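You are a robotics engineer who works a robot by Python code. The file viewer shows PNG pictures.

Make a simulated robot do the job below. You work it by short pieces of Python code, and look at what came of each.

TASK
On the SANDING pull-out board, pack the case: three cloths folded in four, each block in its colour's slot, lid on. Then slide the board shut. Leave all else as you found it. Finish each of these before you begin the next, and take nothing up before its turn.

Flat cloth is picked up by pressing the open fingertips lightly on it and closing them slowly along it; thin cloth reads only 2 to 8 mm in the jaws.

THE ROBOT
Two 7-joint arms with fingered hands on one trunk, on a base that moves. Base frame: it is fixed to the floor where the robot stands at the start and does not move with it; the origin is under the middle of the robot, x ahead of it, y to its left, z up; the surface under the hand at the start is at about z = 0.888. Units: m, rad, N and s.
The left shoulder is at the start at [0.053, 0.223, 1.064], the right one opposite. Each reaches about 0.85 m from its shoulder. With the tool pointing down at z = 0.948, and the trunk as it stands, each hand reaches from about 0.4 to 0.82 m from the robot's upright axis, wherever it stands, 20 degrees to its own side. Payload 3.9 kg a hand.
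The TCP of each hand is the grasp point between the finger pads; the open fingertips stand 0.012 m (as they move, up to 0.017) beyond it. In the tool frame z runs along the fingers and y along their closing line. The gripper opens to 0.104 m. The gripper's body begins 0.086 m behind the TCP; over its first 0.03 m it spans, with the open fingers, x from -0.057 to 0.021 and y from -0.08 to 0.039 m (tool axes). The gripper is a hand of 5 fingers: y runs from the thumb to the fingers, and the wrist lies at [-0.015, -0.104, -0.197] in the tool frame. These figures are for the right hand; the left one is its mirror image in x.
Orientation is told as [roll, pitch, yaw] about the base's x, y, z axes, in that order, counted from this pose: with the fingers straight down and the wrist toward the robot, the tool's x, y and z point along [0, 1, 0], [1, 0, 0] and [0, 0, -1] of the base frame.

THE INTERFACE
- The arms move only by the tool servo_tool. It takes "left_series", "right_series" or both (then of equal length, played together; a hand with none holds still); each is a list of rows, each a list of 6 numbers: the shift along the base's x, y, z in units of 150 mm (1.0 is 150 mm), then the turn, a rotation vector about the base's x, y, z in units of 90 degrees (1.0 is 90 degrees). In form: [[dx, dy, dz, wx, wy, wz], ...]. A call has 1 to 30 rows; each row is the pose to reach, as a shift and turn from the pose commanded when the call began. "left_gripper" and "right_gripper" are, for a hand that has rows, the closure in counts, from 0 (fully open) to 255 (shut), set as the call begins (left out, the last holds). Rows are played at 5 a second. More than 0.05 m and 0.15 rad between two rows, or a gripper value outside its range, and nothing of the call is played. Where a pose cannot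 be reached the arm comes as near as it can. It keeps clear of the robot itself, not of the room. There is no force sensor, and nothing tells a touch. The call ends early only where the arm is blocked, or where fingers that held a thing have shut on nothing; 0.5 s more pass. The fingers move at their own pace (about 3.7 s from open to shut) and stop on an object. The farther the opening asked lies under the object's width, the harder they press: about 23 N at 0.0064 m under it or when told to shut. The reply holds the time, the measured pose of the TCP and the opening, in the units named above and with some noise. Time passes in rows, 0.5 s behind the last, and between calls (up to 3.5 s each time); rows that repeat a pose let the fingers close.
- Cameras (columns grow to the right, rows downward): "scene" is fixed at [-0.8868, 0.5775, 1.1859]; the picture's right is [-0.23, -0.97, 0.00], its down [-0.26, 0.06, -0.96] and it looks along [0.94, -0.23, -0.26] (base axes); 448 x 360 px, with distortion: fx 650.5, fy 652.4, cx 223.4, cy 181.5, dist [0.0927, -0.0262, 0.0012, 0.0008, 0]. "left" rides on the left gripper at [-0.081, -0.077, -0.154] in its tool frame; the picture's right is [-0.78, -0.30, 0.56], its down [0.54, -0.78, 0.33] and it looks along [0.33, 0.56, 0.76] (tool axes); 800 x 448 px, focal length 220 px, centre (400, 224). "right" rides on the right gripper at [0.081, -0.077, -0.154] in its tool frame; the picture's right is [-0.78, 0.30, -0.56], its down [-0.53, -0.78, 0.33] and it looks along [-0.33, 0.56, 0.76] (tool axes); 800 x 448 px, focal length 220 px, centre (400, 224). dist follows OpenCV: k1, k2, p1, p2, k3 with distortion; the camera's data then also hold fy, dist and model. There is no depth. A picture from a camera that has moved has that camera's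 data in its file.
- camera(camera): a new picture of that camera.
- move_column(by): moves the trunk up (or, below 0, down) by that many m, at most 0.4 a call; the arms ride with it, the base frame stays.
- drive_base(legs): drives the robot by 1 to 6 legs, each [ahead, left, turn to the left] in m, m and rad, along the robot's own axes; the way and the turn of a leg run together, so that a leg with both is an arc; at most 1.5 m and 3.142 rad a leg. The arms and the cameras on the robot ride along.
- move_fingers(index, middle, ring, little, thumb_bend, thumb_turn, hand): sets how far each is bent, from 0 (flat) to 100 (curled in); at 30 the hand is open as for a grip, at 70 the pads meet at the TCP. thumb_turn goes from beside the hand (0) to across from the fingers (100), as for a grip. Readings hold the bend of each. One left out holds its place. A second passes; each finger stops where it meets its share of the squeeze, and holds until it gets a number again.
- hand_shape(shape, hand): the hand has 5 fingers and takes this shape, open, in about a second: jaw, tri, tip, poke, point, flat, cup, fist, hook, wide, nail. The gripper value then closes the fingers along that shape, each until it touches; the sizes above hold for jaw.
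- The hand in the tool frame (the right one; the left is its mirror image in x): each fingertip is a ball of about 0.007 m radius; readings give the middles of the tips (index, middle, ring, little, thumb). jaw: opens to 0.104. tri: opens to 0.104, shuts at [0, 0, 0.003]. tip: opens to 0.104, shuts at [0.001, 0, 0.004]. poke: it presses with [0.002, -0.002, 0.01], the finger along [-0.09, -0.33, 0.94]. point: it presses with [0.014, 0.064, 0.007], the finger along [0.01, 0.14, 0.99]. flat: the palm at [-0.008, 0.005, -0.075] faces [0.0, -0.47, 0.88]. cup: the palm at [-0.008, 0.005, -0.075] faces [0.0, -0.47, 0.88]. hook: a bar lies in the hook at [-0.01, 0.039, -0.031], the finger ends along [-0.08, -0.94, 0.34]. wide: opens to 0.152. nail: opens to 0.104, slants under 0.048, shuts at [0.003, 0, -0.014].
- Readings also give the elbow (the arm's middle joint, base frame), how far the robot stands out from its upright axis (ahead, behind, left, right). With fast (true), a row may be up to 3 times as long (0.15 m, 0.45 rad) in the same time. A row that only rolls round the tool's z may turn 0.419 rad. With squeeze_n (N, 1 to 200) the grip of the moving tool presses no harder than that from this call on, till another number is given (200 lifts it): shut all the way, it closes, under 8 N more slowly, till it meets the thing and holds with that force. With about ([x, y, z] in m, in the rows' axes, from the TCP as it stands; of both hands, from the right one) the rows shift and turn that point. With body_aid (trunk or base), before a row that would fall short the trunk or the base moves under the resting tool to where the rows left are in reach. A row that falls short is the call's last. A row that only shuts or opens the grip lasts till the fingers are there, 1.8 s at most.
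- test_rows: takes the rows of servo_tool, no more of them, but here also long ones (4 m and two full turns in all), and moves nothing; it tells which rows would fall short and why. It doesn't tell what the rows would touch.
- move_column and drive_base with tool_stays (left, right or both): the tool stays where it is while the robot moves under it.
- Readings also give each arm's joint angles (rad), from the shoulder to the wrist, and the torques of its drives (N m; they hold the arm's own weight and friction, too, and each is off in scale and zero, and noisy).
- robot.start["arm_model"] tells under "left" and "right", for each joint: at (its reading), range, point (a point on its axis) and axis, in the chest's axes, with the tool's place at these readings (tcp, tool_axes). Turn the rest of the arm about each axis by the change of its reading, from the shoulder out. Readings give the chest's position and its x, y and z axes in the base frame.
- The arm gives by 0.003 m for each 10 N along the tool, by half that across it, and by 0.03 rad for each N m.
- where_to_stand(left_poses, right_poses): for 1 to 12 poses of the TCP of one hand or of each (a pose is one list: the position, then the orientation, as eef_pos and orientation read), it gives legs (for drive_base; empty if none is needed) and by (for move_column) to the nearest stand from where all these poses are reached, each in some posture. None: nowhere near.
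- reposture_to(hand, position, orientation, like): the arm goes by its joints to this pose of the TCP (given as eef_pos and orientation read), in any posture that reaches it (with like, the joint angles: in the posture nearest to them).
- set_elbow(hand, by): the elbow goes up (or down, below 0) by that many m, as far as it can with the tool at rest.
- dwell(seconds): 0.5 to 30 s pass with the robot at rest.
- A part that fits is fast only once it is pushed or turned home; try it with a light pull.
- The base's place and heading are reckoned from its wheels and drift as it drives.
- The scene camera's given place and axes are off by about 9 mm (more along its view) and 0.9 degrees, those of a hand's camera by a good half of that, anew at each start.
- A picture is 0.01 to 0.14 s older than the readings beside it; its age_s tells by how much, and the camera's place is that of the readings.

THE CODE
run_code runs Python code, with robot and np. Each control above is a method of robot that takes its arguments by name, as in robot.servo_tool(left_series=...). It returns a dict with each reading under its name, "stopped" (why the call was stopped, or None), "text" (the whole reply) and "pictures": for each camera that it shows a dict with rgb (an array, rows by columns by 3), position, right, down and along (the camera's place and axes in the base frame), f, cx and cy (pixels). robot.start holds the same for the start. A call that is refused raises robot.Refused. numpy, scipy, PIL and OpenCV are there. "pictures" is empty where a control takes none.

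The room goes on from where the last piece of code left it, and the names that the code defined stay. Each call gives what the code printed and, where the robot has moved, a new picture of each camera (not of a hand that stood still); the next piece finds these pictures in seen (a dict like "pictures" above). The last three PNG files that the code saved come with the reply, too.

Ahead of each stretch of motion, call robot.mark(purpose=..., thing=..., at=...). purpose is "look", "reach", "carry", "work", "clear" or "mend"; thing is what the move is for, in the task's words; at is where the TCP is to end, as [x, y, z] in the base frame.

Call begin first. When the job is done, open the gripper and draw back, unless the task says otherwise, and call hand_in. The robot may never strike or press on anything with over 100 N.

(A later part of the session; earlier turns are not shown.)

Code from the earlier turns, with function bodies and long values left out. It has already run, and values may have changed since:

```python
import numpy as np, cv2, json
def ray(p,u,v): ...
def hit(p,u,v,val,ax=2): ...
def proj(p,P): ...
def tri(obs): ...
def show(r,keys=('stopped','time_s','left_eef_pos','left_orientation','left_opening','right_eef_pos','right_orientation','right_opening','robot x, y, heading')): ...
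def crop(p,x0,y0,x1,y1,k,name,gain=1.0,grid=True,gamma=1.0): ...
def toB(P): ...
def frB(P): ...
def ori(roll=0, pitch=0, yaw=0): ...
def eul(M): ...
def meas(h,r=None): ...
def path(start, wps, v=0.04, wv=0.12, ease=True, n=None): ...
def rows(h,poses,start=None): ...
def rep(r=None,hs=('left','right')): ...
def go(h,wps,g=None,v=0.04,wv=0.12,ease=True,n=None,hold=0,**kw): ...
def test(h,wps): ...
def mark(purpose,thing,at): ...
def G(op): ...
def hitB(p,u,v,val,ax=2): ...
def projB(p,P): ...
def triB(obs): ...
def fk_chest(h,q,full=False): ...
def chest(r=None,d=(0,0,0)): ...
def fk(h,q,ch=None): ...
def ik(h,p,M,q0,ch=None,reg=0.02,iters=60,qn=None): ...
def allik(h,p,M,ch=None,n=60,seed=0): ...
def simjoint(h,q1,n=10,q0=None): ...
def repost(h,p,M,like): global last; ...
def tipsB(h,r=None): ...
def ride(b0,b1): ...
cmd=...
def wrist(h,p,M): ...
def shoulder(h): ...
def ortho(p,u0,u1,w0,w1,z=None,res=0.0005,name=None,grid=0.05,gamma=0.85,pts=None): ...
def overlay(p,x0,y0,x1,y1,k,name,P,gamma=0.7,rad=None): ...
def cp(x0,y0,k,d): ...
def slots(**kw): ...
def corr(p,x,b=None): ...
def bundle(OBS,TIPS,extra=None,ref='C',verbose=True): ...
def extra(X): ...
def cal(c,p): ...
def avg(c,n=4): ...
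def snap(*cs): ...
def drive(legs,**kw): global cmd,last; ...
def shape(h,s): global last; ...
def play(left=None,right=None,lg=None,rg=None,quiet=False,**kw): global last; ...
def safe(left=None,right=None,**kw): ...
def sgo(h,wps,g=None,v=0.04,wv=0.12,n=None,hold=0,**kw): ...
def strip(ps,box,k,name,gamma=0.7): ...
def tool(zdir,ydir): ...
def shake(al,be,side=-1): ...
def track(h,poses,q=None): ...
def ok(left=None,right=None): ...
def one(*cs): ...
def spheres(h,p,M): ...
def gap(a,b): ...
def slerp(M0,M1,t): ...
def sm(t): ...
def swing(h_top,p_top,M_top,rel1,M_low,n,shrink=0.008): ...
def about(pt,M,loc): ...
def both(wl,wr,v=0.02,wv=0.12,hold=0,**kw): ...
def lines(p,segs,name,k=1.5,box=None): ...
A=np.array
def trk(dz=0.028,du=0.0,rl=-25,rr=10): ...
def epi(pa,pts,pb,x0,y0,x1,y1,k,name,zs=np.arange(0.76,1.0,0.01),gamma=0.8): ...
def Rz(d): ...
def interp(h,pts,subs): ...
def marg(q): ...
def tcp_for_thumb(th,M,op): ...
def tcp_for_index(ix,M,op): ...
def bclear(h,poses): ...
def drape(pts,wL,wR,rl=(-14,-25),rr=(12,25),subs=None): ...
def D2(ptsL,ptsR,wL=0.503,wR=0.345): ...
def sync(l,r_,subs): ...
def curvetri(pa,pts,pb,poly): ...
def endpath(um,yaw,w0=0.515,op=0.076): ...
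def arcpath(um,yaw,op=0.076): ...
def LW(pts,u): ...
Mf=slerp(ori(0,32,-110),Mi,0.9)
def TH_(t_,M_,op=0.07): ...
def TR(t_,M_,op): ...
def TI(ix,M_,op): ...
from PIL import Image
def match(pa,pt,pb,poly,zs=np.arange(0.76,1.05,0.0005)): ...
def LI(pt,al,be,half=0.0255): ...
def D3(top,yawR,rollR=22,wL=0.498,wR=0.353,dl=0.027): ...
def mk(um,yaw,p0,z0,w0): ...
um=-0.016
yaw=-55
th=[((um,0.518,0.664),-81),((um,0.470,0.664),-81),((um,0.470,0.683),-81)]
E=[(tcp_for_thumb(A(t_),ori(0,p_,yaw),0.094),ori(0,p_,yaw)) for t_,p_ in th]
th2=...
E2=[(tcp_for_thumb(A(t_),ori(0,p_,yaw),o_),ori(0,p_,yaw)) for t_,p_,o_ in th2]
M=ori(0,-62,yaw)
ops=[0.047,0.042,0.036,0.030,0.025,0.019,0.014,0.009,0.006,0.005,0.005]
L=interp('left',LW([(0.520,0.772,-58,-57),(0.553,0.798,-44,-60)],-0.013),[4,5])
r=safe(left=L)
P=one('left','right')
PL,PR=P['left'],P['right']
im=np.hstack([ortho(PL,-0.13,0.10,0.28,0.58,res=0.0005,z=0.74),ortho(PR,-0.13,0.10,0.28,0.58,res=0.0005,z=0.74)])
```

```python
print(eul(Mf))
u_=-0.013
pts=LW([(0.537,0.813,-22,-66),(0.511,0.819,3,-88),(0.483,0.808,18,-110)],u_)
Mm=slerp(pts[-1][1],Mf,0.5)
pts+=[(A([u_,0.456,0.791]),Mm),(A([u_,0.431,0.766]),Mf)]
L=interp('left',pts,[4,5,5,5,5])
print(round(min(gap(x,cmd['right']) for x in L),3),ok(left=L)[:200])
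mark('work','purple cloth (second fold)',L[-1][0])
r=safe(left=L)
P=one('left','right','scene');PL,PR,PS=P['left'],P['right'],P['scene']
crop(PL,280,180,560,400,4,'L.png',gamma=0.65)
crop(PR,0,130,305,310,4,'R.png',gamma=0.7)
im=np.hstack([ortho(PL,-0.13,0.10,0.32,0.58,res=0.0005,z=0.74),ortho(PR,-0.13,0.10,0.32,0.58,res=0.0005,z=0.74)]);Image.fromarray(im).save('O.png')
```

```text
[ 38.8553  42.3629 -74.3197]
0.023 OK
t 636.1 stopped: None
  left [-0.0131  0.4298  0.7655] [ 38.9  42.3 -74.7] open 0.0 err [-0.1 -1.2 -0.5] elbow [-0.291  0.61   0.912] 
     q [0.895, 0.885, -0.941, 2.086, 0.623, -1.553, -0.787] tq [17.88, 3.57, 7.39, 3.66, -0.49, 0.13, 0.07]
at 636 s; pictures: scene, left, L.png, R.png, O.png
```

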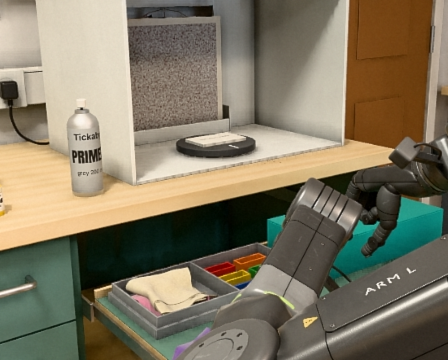

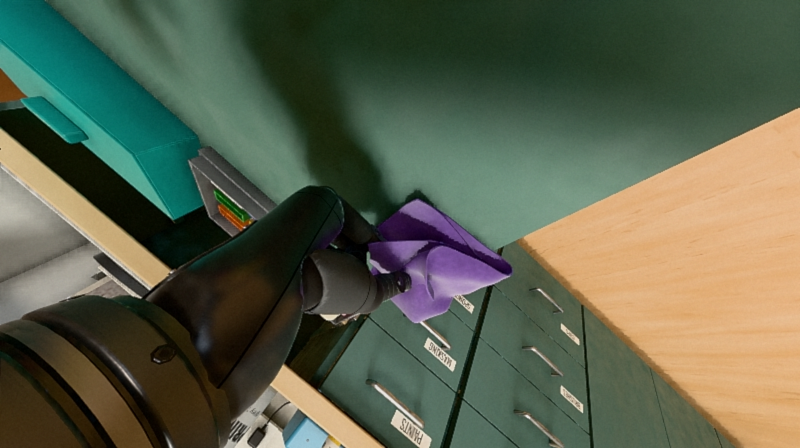

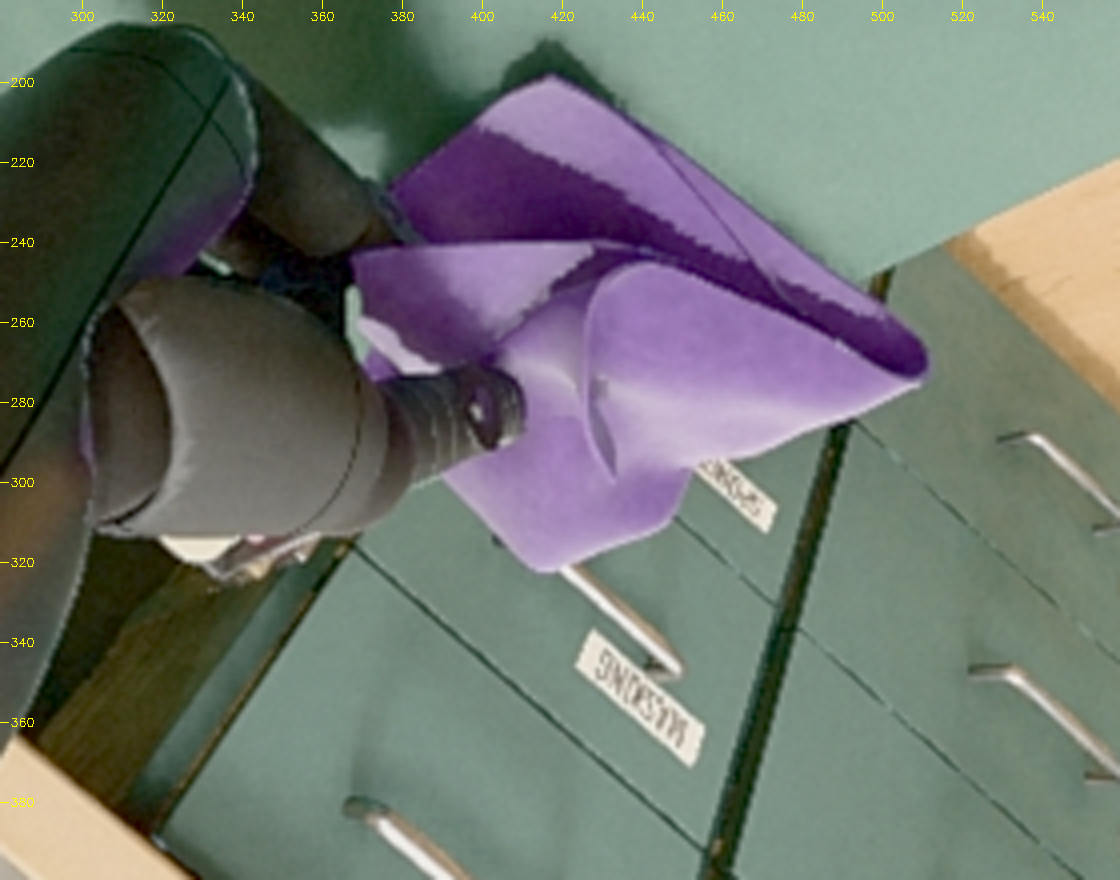

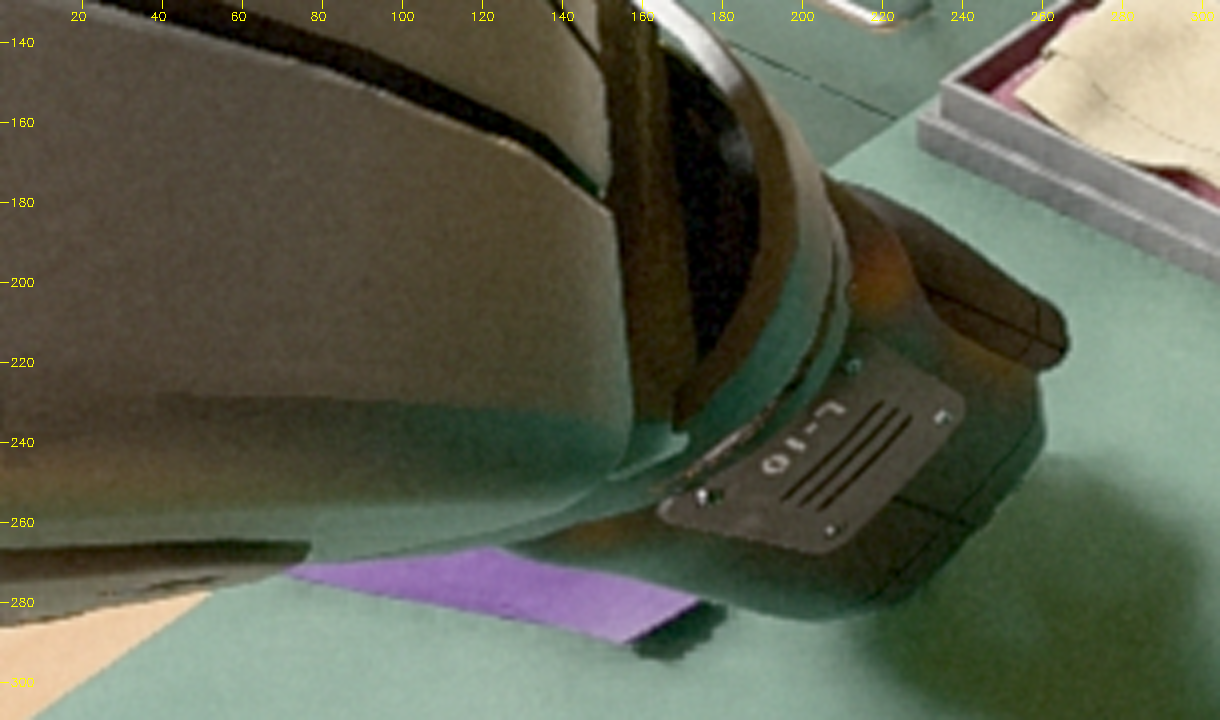

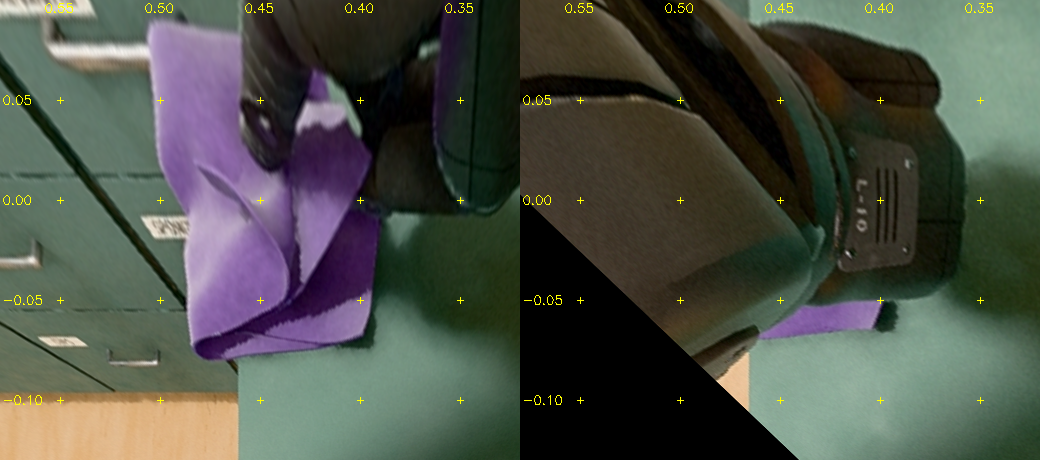

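```python
u_=-0.017
L=interp('left',[(A([u_,0.428,0.764]),Mf),(A([u_,0.395,0.770]),Mf),(A([u_,0.370,0.779]),Mf),(A([u_,0.372,0.815]),slerp(Mf,ori(10,10,-80),0.3)),(A([-0.02,0.42,0.86]),ori(10,10,-80))],[3,4,3,3,5])
R=path(cmd['right'],[(A([-0.03,0.13,0.875]),ori(10,-15,-5))],0.016,0.1,n=8);R+=[R[-1]]*(len(L)-len(R))
print(round(min(gap(x,y) for x,y in zip(L,R)),3),ok(left=L,right=R)[:200])
mark('clear','purple cloth (second fold)',L[-1][0])
r=safe(left=L,right=R,lg=G(0.026))
P=one('left','right','scene');PL,PR,PS=P['left'],P['right'],P['scene']
im=np.hstack([ortho(PL,-0.13,0.10,0.32,0.58,res=0.0005,z=0.745),ortho(PR,-0.13,0.10,0.32,0.58,res=0.0005,z=0.745)]);Image.fromarray(im).save('O.png')
```

```text
0.028 OK
t 640.2 stopped: None
  left [-0.0196  0.4188  0.8596] [ 10.3   9.9 -80.2] open 0.0284 err [ 0.4 -1.2 -0.4] elbow [-0.284  0.616  0.93 ] 
     q [0.941, 0.89, -0.468, 1.843, 1.428, -1.639, -0.81] tq [19.28, 4.38, 7.19, 2.85, 0.2, 0.31, 0.04]
  right [-0.0294  0.1298  0.8754] [ 10.  -14.9  -4.9] open 0.0248 err [ 0.6 -0.2  0.4] elbow [-0.168 -0.199  0.954] 
     q [1.323, 0.429, -1.3, 2.213, 0.387, -1.77, 1.573] tq [10.36, 0.38, 4.13, 2.54, -1.01, 0.12, -0.09]
at 640 s; pictures: scene, right, left, O.png
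```

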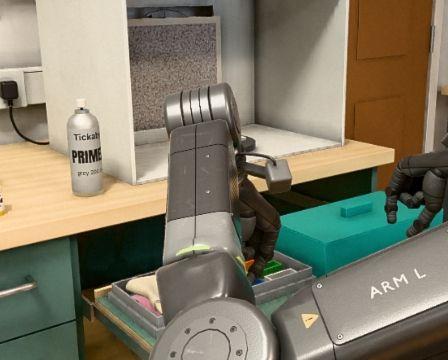

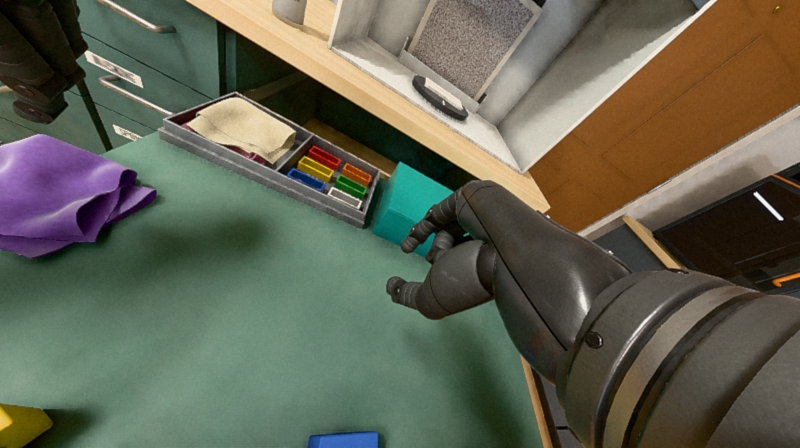

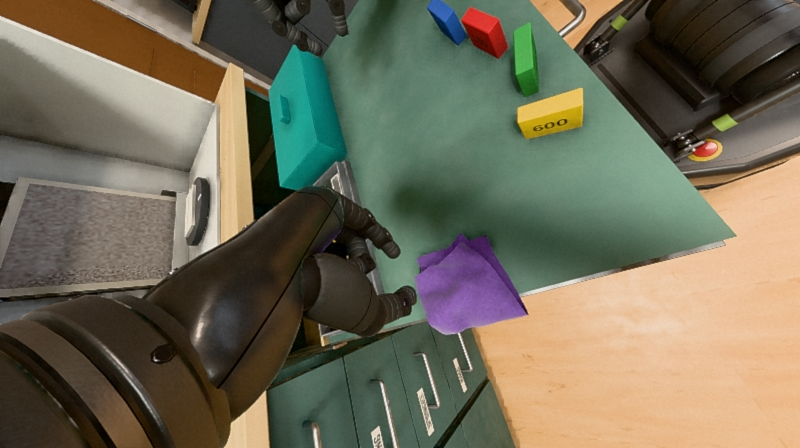

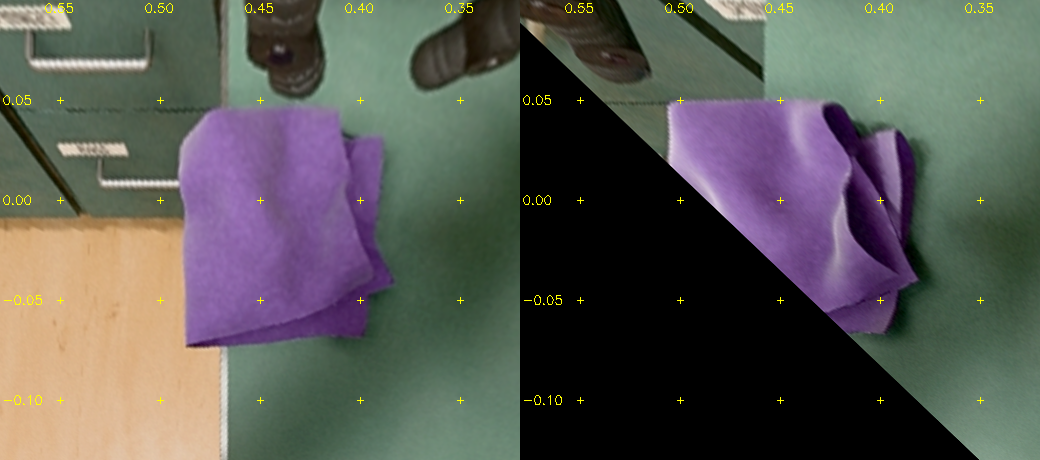

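```python
print(toB(A(PL['position'])))
crop(PL,400,220,560,350,6,'L.png',gamma=0.7)
crop(PR,0,120,180,270,5,'R.png',gamma=0.7)
for z in (0.732,0.74,0.75,0.76):
    print(z,[np.round(hitB(PL,*p,z,2)[:2],3) for p in [(528,315),(490,324),(445,334),(522,294),(600,273)]])
```

```text
[-0.136   0.4446  1.0033]
0.732 [array([-0.07,  0.49]), array([-0.027,  0.491]), array([0.035, 0.492]), array([-0.073,  0.469]), array([-0.143,  0.469])]
0.74 [array([-0.072,  0.489]), array([-0.03,  0.49]), array([0.03, 0.49]), array([-0.075,  0.468]), array([-0.142,  0.468])]
0.75 [array([-0.074,  0.487]), array([-0.034,  0.488]), array([0.023, 0.489]), array([-0.078,  0.467]), array([-0.142,  0.467])]
0.76 [array([-0.077,  0.485]), array([-0.038,  0.486]), array([0.017, 0.487]), array([-0.08 ,  0.467]), array([-0.142,  0.466])]
at 640 s; pictures: L.png, R.png
```

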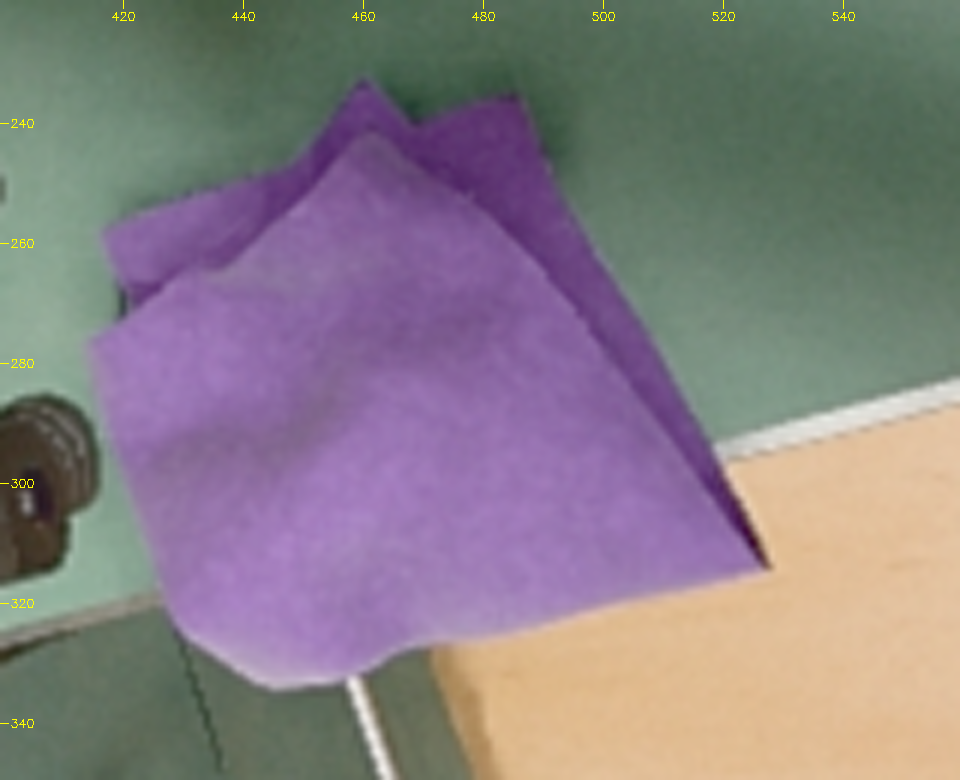

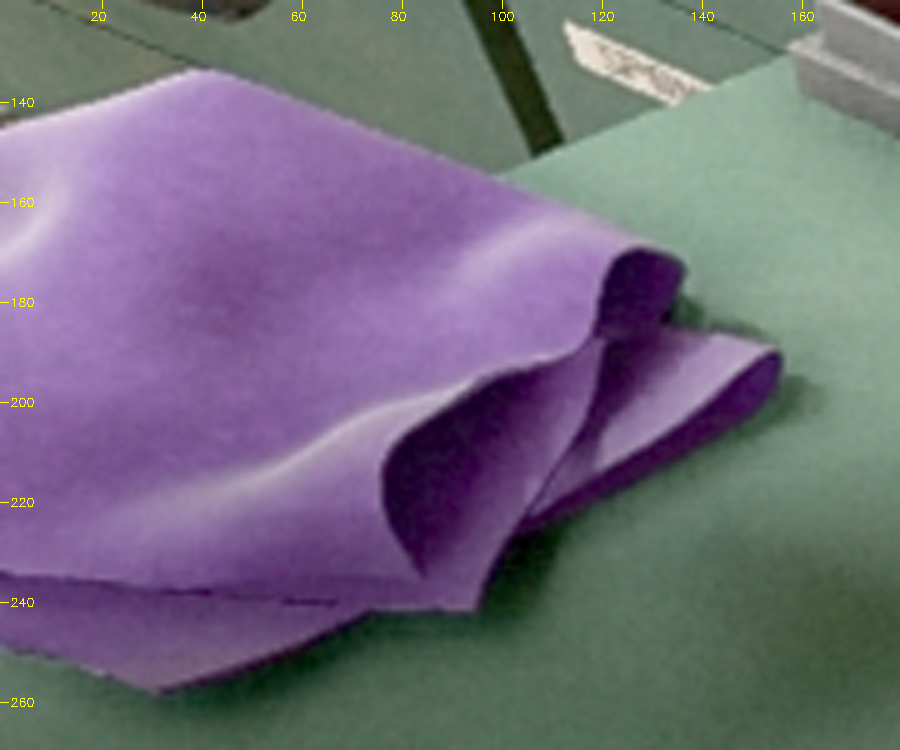

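```python
up=-0.017
Mp=ori(22,-80,-85);Mq=ori(27,-66,-88)
L=path(cmd['left'],[(A([-0.02,0.505,0.825]),ori(15,-40,-83)),TH_((up,0.525,0.712),Mp)],0.022,0.13)
n0=len(L)
sv=dict(cmd);cmd['left']=L[-1]
L+=interp('left',[TH_((up,0.505,0.702),Mp),TH_((up,0.4872,0.702),Mp),TH_((up,0.4872,0.745),Mp),TH_((up,0.470,0.752),slerp(Mp,Mq,0.6))],[2,2,5,3])
cmd.update(sv)
print(n0,len(L),ok(left=L)[:200])
th_=[p+M@A([0,-0.043,0.003]) for p,M in L];print(np.round(th_[:n0],3).tolist())
mark('reach','purple cloth (folded packet)',L[-1][0])
r=safe(left=L,lg=G(0.07))
P=one('left','right');PL,PR=P['left'],P['right']
crop(PL,340,180,560,380,4,'L.png',gamma=0.65)
crop(PR,0,100,180,270,5,'R.png',gamma=0.7)
print(tipsB('left')[[0,4]])
```

```text
14 26 OK
[[-0.027, 0.469, 0.859], [-0.027, 0.481, 0.849], [-0.026, 0.492, 0.839], [-0.026, 0.502, 0.829], [-0.025, 0.512, 0.819], [-0.025, 0.522, 0.81], [-0.024, 0.53, 0.801], [-0.023, 0.536, 0.79], [-0.022, 0.534, 0.774], [-0.021, 0.533, 0.759], [-0.02, 0.531, 0.745], [-0.019, 0.529, 0.731], [-0.018, 0.526, 0.717], [-0.017, 0.525, 0.712]]
t 645.9 stopped: None
  left [-0.0176  0.4584  0.7929] [ 26.6 -71.8 -88. ] open 0.068 err [ 0.2 -0.7 -0.3] elbow [-0.373  0.537  0.795] 
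     q [0.351, 0.529, 0.229, 1.129, 2.379, -1.576, -1.806] tq [14.72, 7.22, 4.39, 6.88, 1.09, -0.12, -0.07]
[[-0.0153  0.4423  0.8321]
 [-0.0168  0.4691  0.7516]]
at 646 s; pictures: scene, left, L.png, R.png
```

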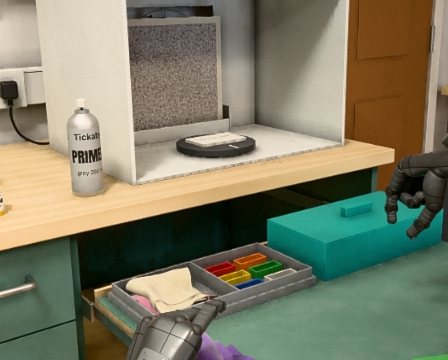

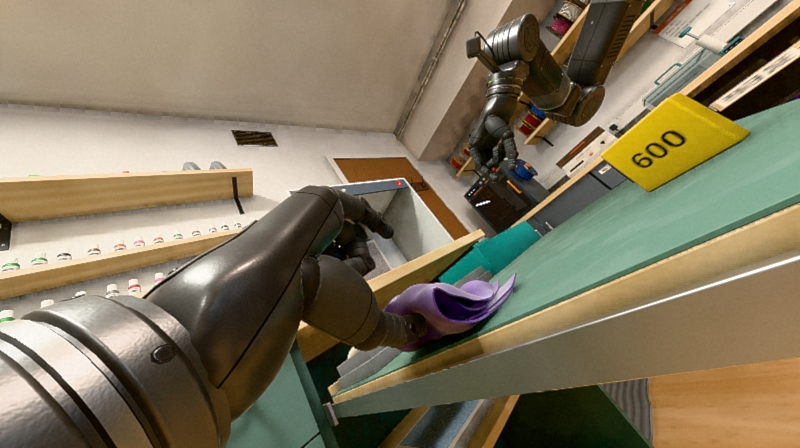

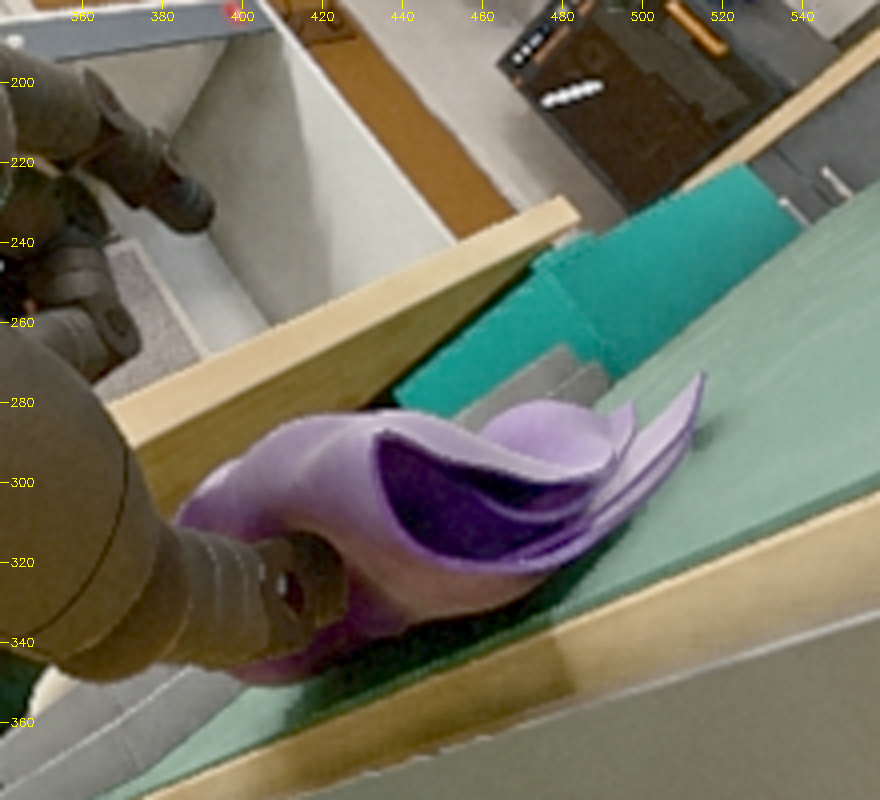

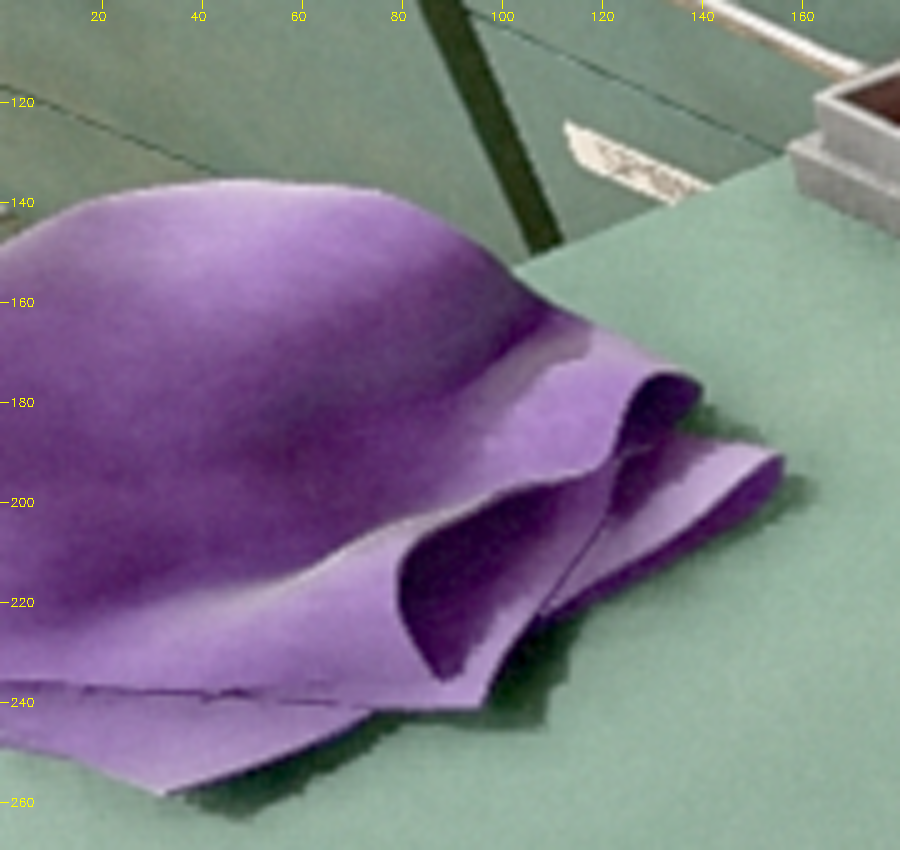

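```python
M0=cmd['left'][1]
ops=[0.067,0.062,0.056,0.050,0.045,0.039,0.034,0.028,0.022,0.017,0.012,0.008,0.006,0.006,0.006]
L=[]
for k,o_ in enumerate(ops):
    s=min(1,(k+1)/5);M=slerp(M0,Mq,s)
    L.append((tcp_for_thumb(A([up,0.470-0.005*s,0.752]),M,o_),M))
mark('reach','purple cloth (folded packet)',L[-1][0])
r=safe(left=L,lg=255,squeeze_n=15)
P=one('left','right');PL,PR=P['left'],P['right']
crop(PL,340,180,560,380,4,'L.png',gamma=0.65)
crop(PR,0,100,180,270,5,'R.png',gamma=0.7)
print(r['left_fingertips'][0],r['left_fingertips'][4],r['left_bend'])
```

```text
t 649.3 stopped: None
  left [-0.0178  0.4621  0.7621] [ 27.3 -66.3 -88.2] open 0.0 err [ 0.5 -1.1 -0.6] elbow [-0.371  0.539  0.798] 
     q [0.36, 0.541, 0.209, 1.072, 2.307, -1.599, -1.89] tq [13.61, 7.92, 4.1, 7.09, 1.03, -0.08, 0.01]
[-0.002, 0.004, 0.0036] [0.0011, -0.01, 0.0042] [68.0, 96.0, 98.0, 99.0, 70.0, 100.0]
at 649 s; pictures: scene, left, L.png, R.png
```

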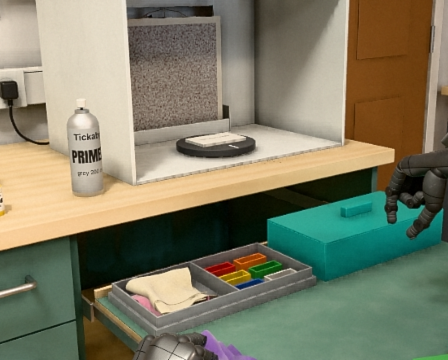

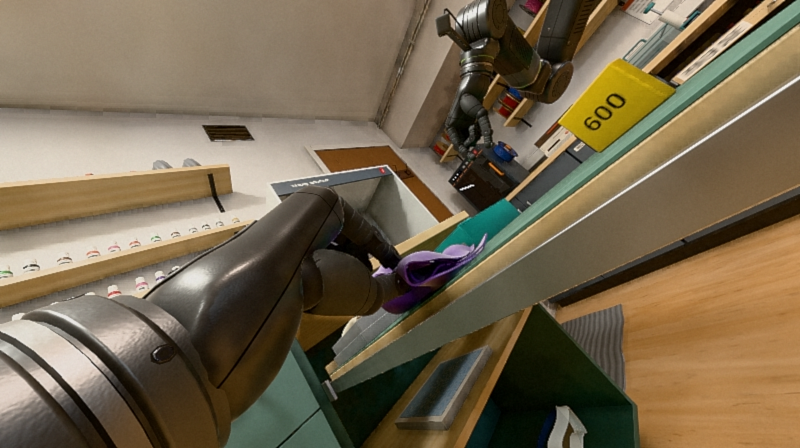

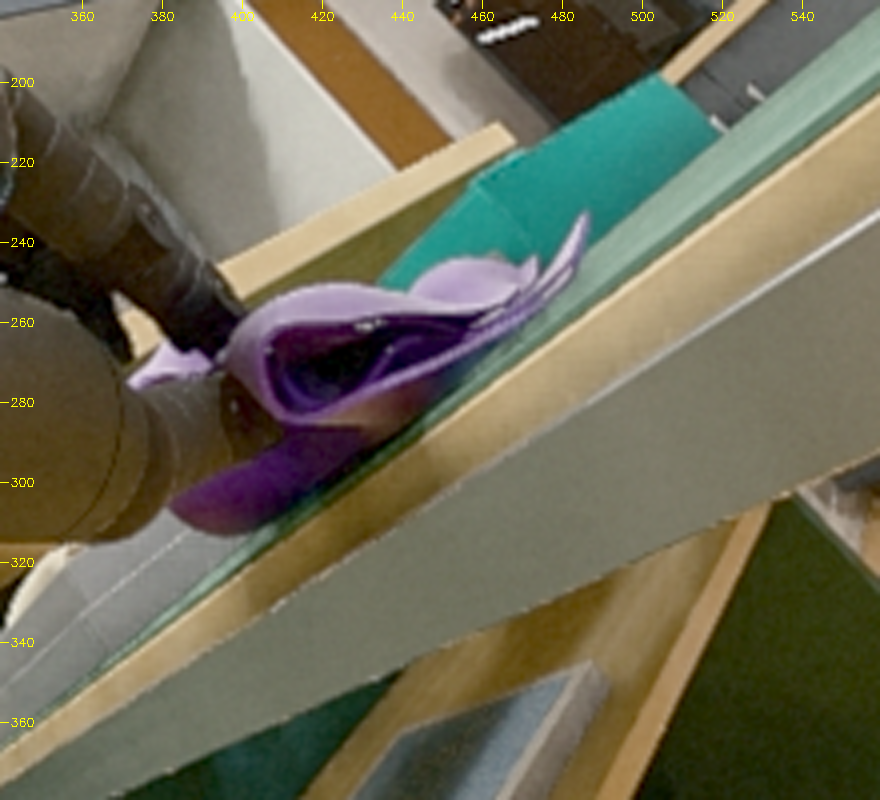

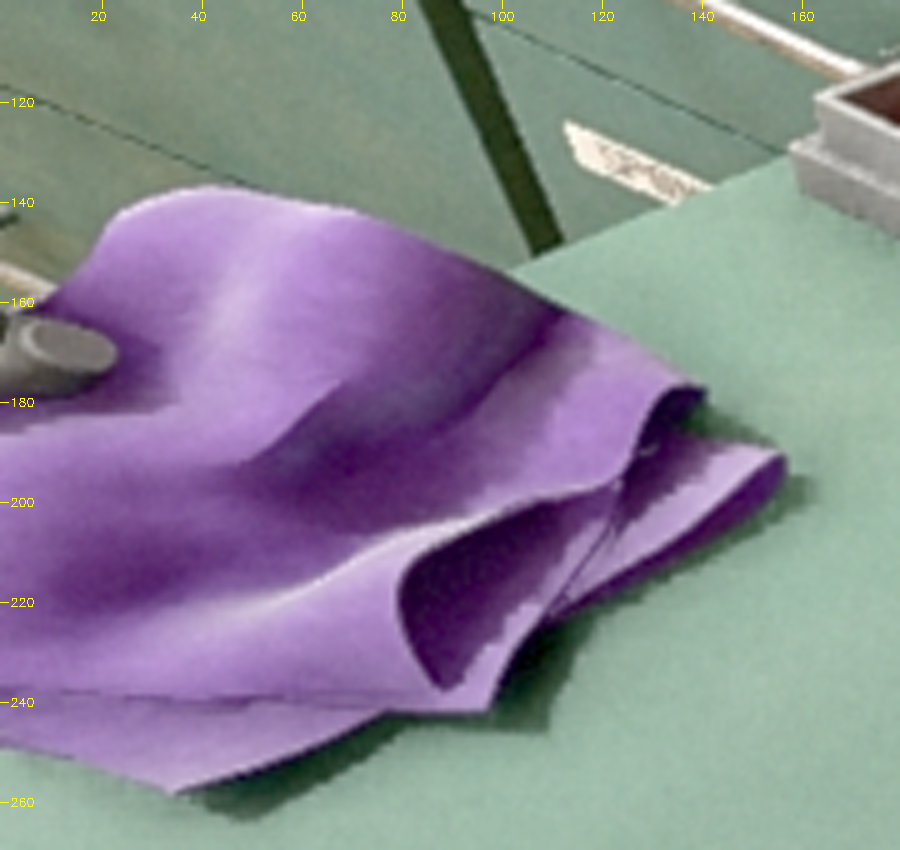

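```python
Mc=ori(30,-30,-88)
wps=[(A([-0.018,0.452,0.80]),ori(28,-55,-88)),(A([-0.015,0.435,0.86]),ori(30,-38,-88)),(A([0.04,0.41,0.885]),Mc)]
mark('carry','purple cloth',[0.196,0.411,0.786])
r=sgo('left',wps,v=0.014,wv=0.08)
P=one('left','right','scene');PL,PR,PS=P['left'],P['right'],P['scene']
crop(PL,340,180,600,400,4,'L.png',gamma=0.65)
crop(PR,0,20,320,220,3,'R.png',gamma=0.7)
print(r['left_fingertips'][0],r['left_fingertips'][4],r['left_bend'])
```

```text
t 652.5 stopped: None
  left [0.0406 0.4088 0.8843] [ 30.3 -30.3 -88.3] open 0.0 err [ 0.6 -1.2 -0.7] elbow [-0.332  0.604  0.871] 
     q [0.599, 0.812, -0.08, 1.641, 1.878, -1.206, -1.414] tq [17.1, 6.96, 7.02, 5.14, 0.8, 0.53, -0.05]
[-0.002, 0.004, 0.0036] [0.0011, -0.01, 0.0042] [68.0, 100.0, 100.0, 100.0, 70.0, 100.0]
at 653 s; pictures: scene, left, L.png, R.png
```

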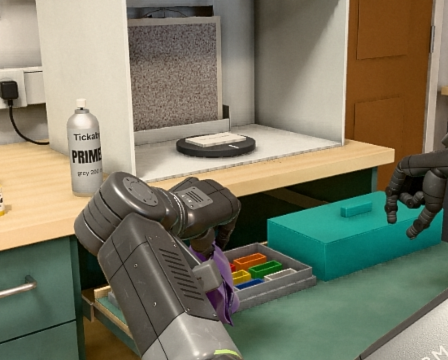

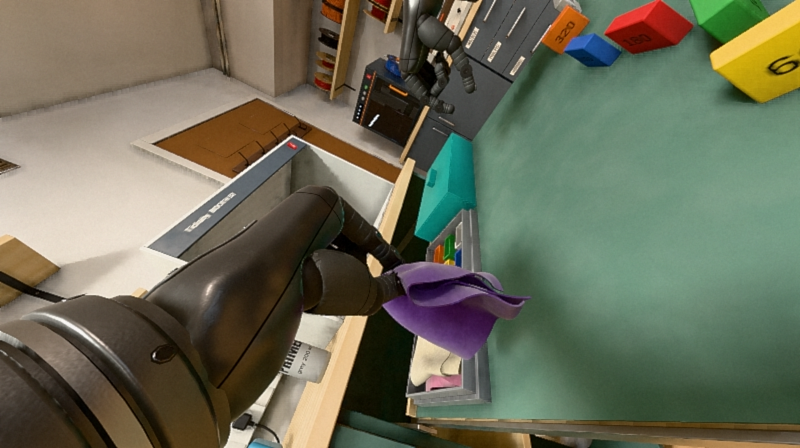

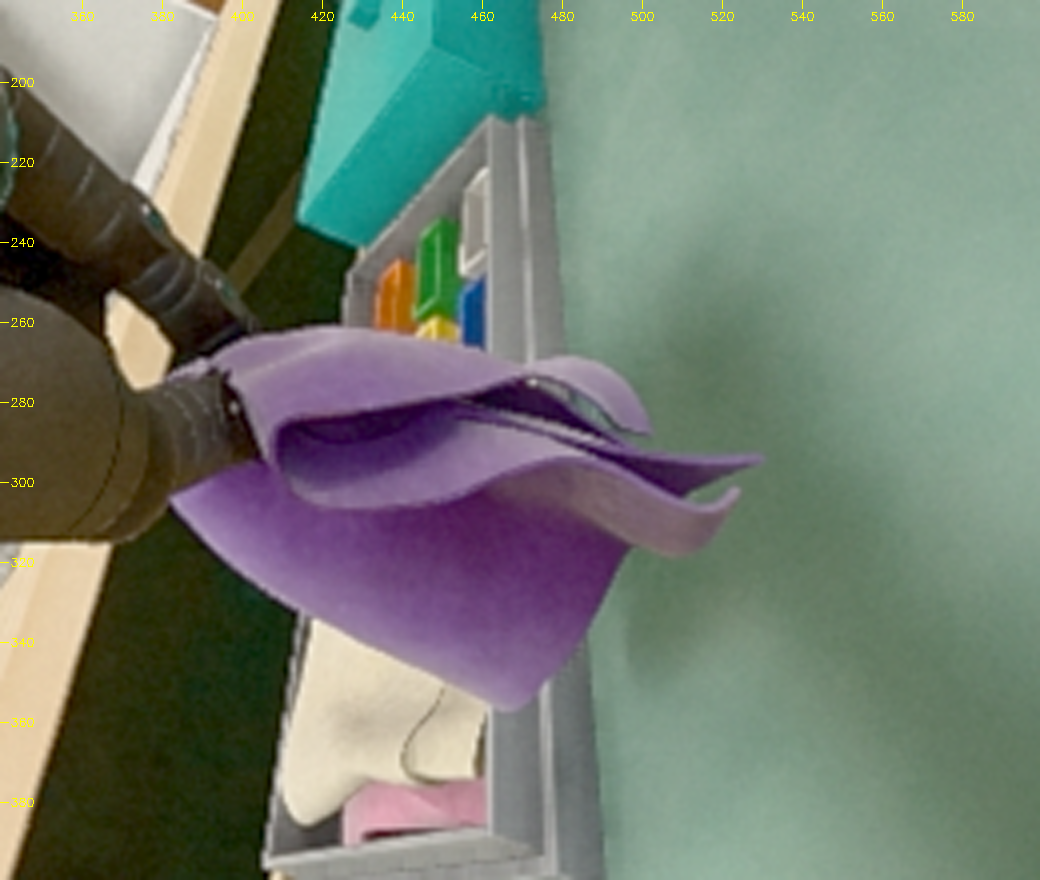

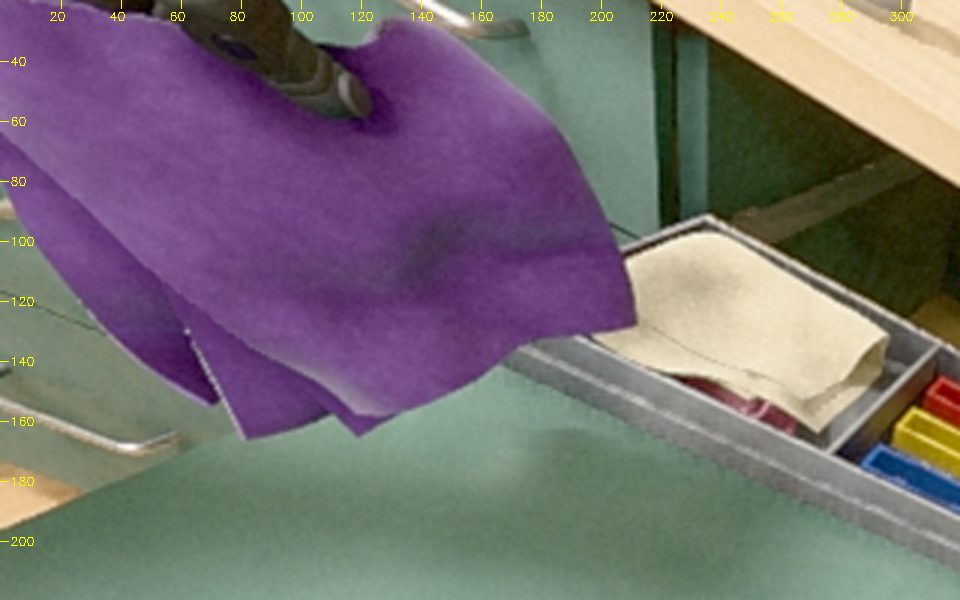

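```python
p0=meas('left')[0]
for n_,o in [('c2',[(PL,530,294),(PR,82,166)]),('c1',[(PL,524,302),(PR,72,155)]),('c4',[(PL,502,288),(PR,124,158)])]:
    X,e=triB(o);print(n_,np.round(X-p0,3),e)
crop(PS,170,210,280,340,7,'S.png',gamma=0.7)
epi(PL,[(468,357),(382,303),(408,290)],PR,0,0,320,220,3,'R.png',zs=np.arange(0.76,0.92,0.01))
im=ortho(PR,0.09,0.31,0.26,0.50,z=0.763,res=0.0004,name='O.png')
```

```text
c2 [-0.042  0.    -0.093] [1.7 1.4]
c1 [-0.04   0.008 -0.087] [2.3 1.9]
c4 [-0.02  -0.013 -0.088] [1.2 1. ]
at 653 s; pictures: S.png, R.png, O.png
```

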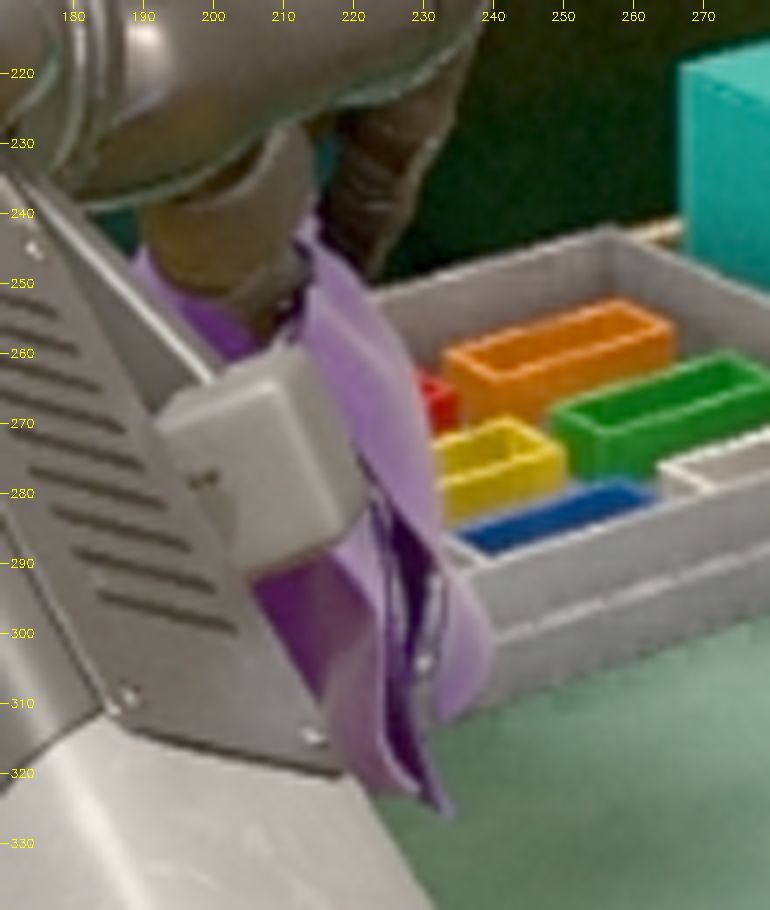

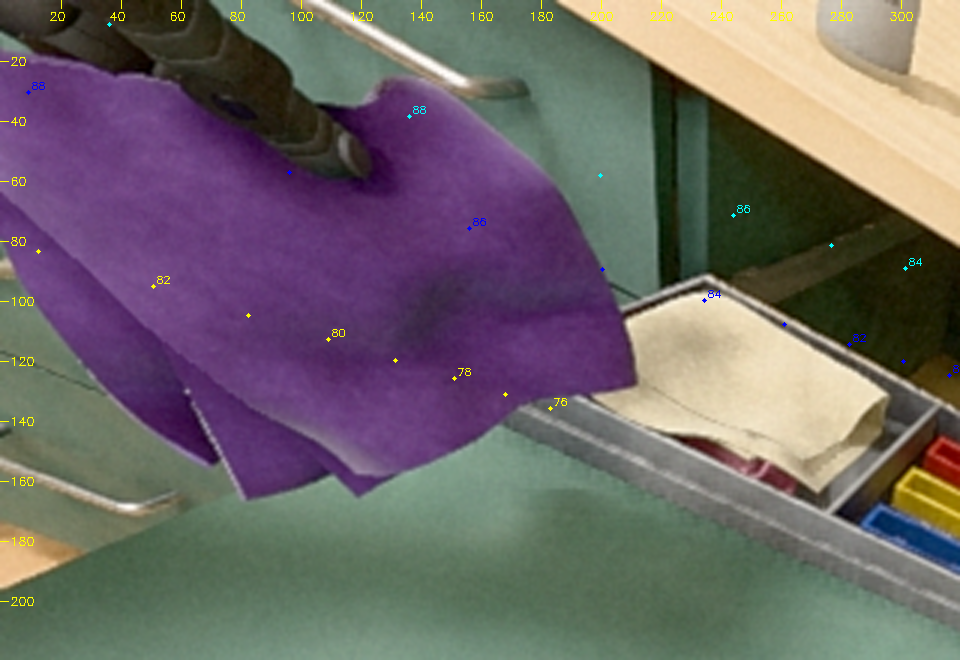

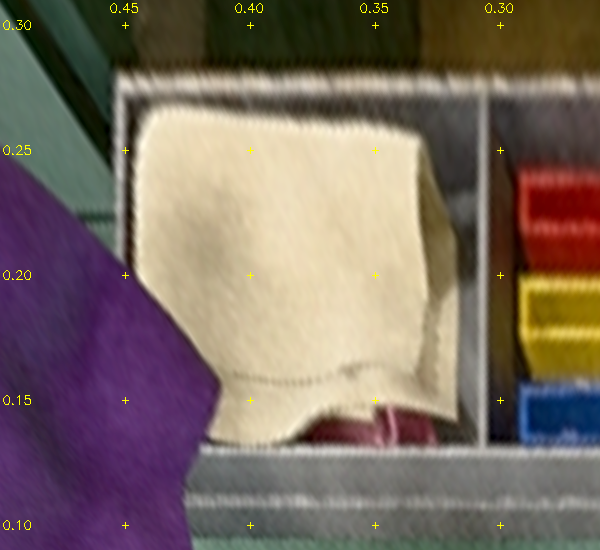

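```python
Mc=ori(30,-45,-88)
wps=[(A([0.12,0.38,0.885]),ori(30,-38,-88)),(A([0.199,0.350,0.874]),Mc)]
mark('carry','purple cloth',[0.199,0.421,0.787])
r=sgo('left',wps,v=0.016,wv=0.08,hold=1)
P=one('left','right','scene');PL,PR,PS=P['left'],P['right'],P['scene']
crop(PL,340,180,600,400,4,'L.png',gamma=0.65)
crop(PR,180,20,400,220,4,'R.png',gamma=0.7)
crop(PS,110,190,290,330,5,'S.png',gamma=0.7)
```

```text
t 656.3 stopped: None
  left [0.1993 0.3498 0.8733] [ 30.  -44.8 -87.8] open 0.0 err [ 0.3 -0.2 -0.7] elbow [-0.194  0.494  0.904] 
     q [1.087, 0.41, -0.206, 0.785, 1.868, -1.281, -1.768] tq [27.9, 1.94, 3.75, 7.68, 0.99, 0.08, -0.03]
at 657 s; pictures: scene, left, L.png, R.png, S.png
```

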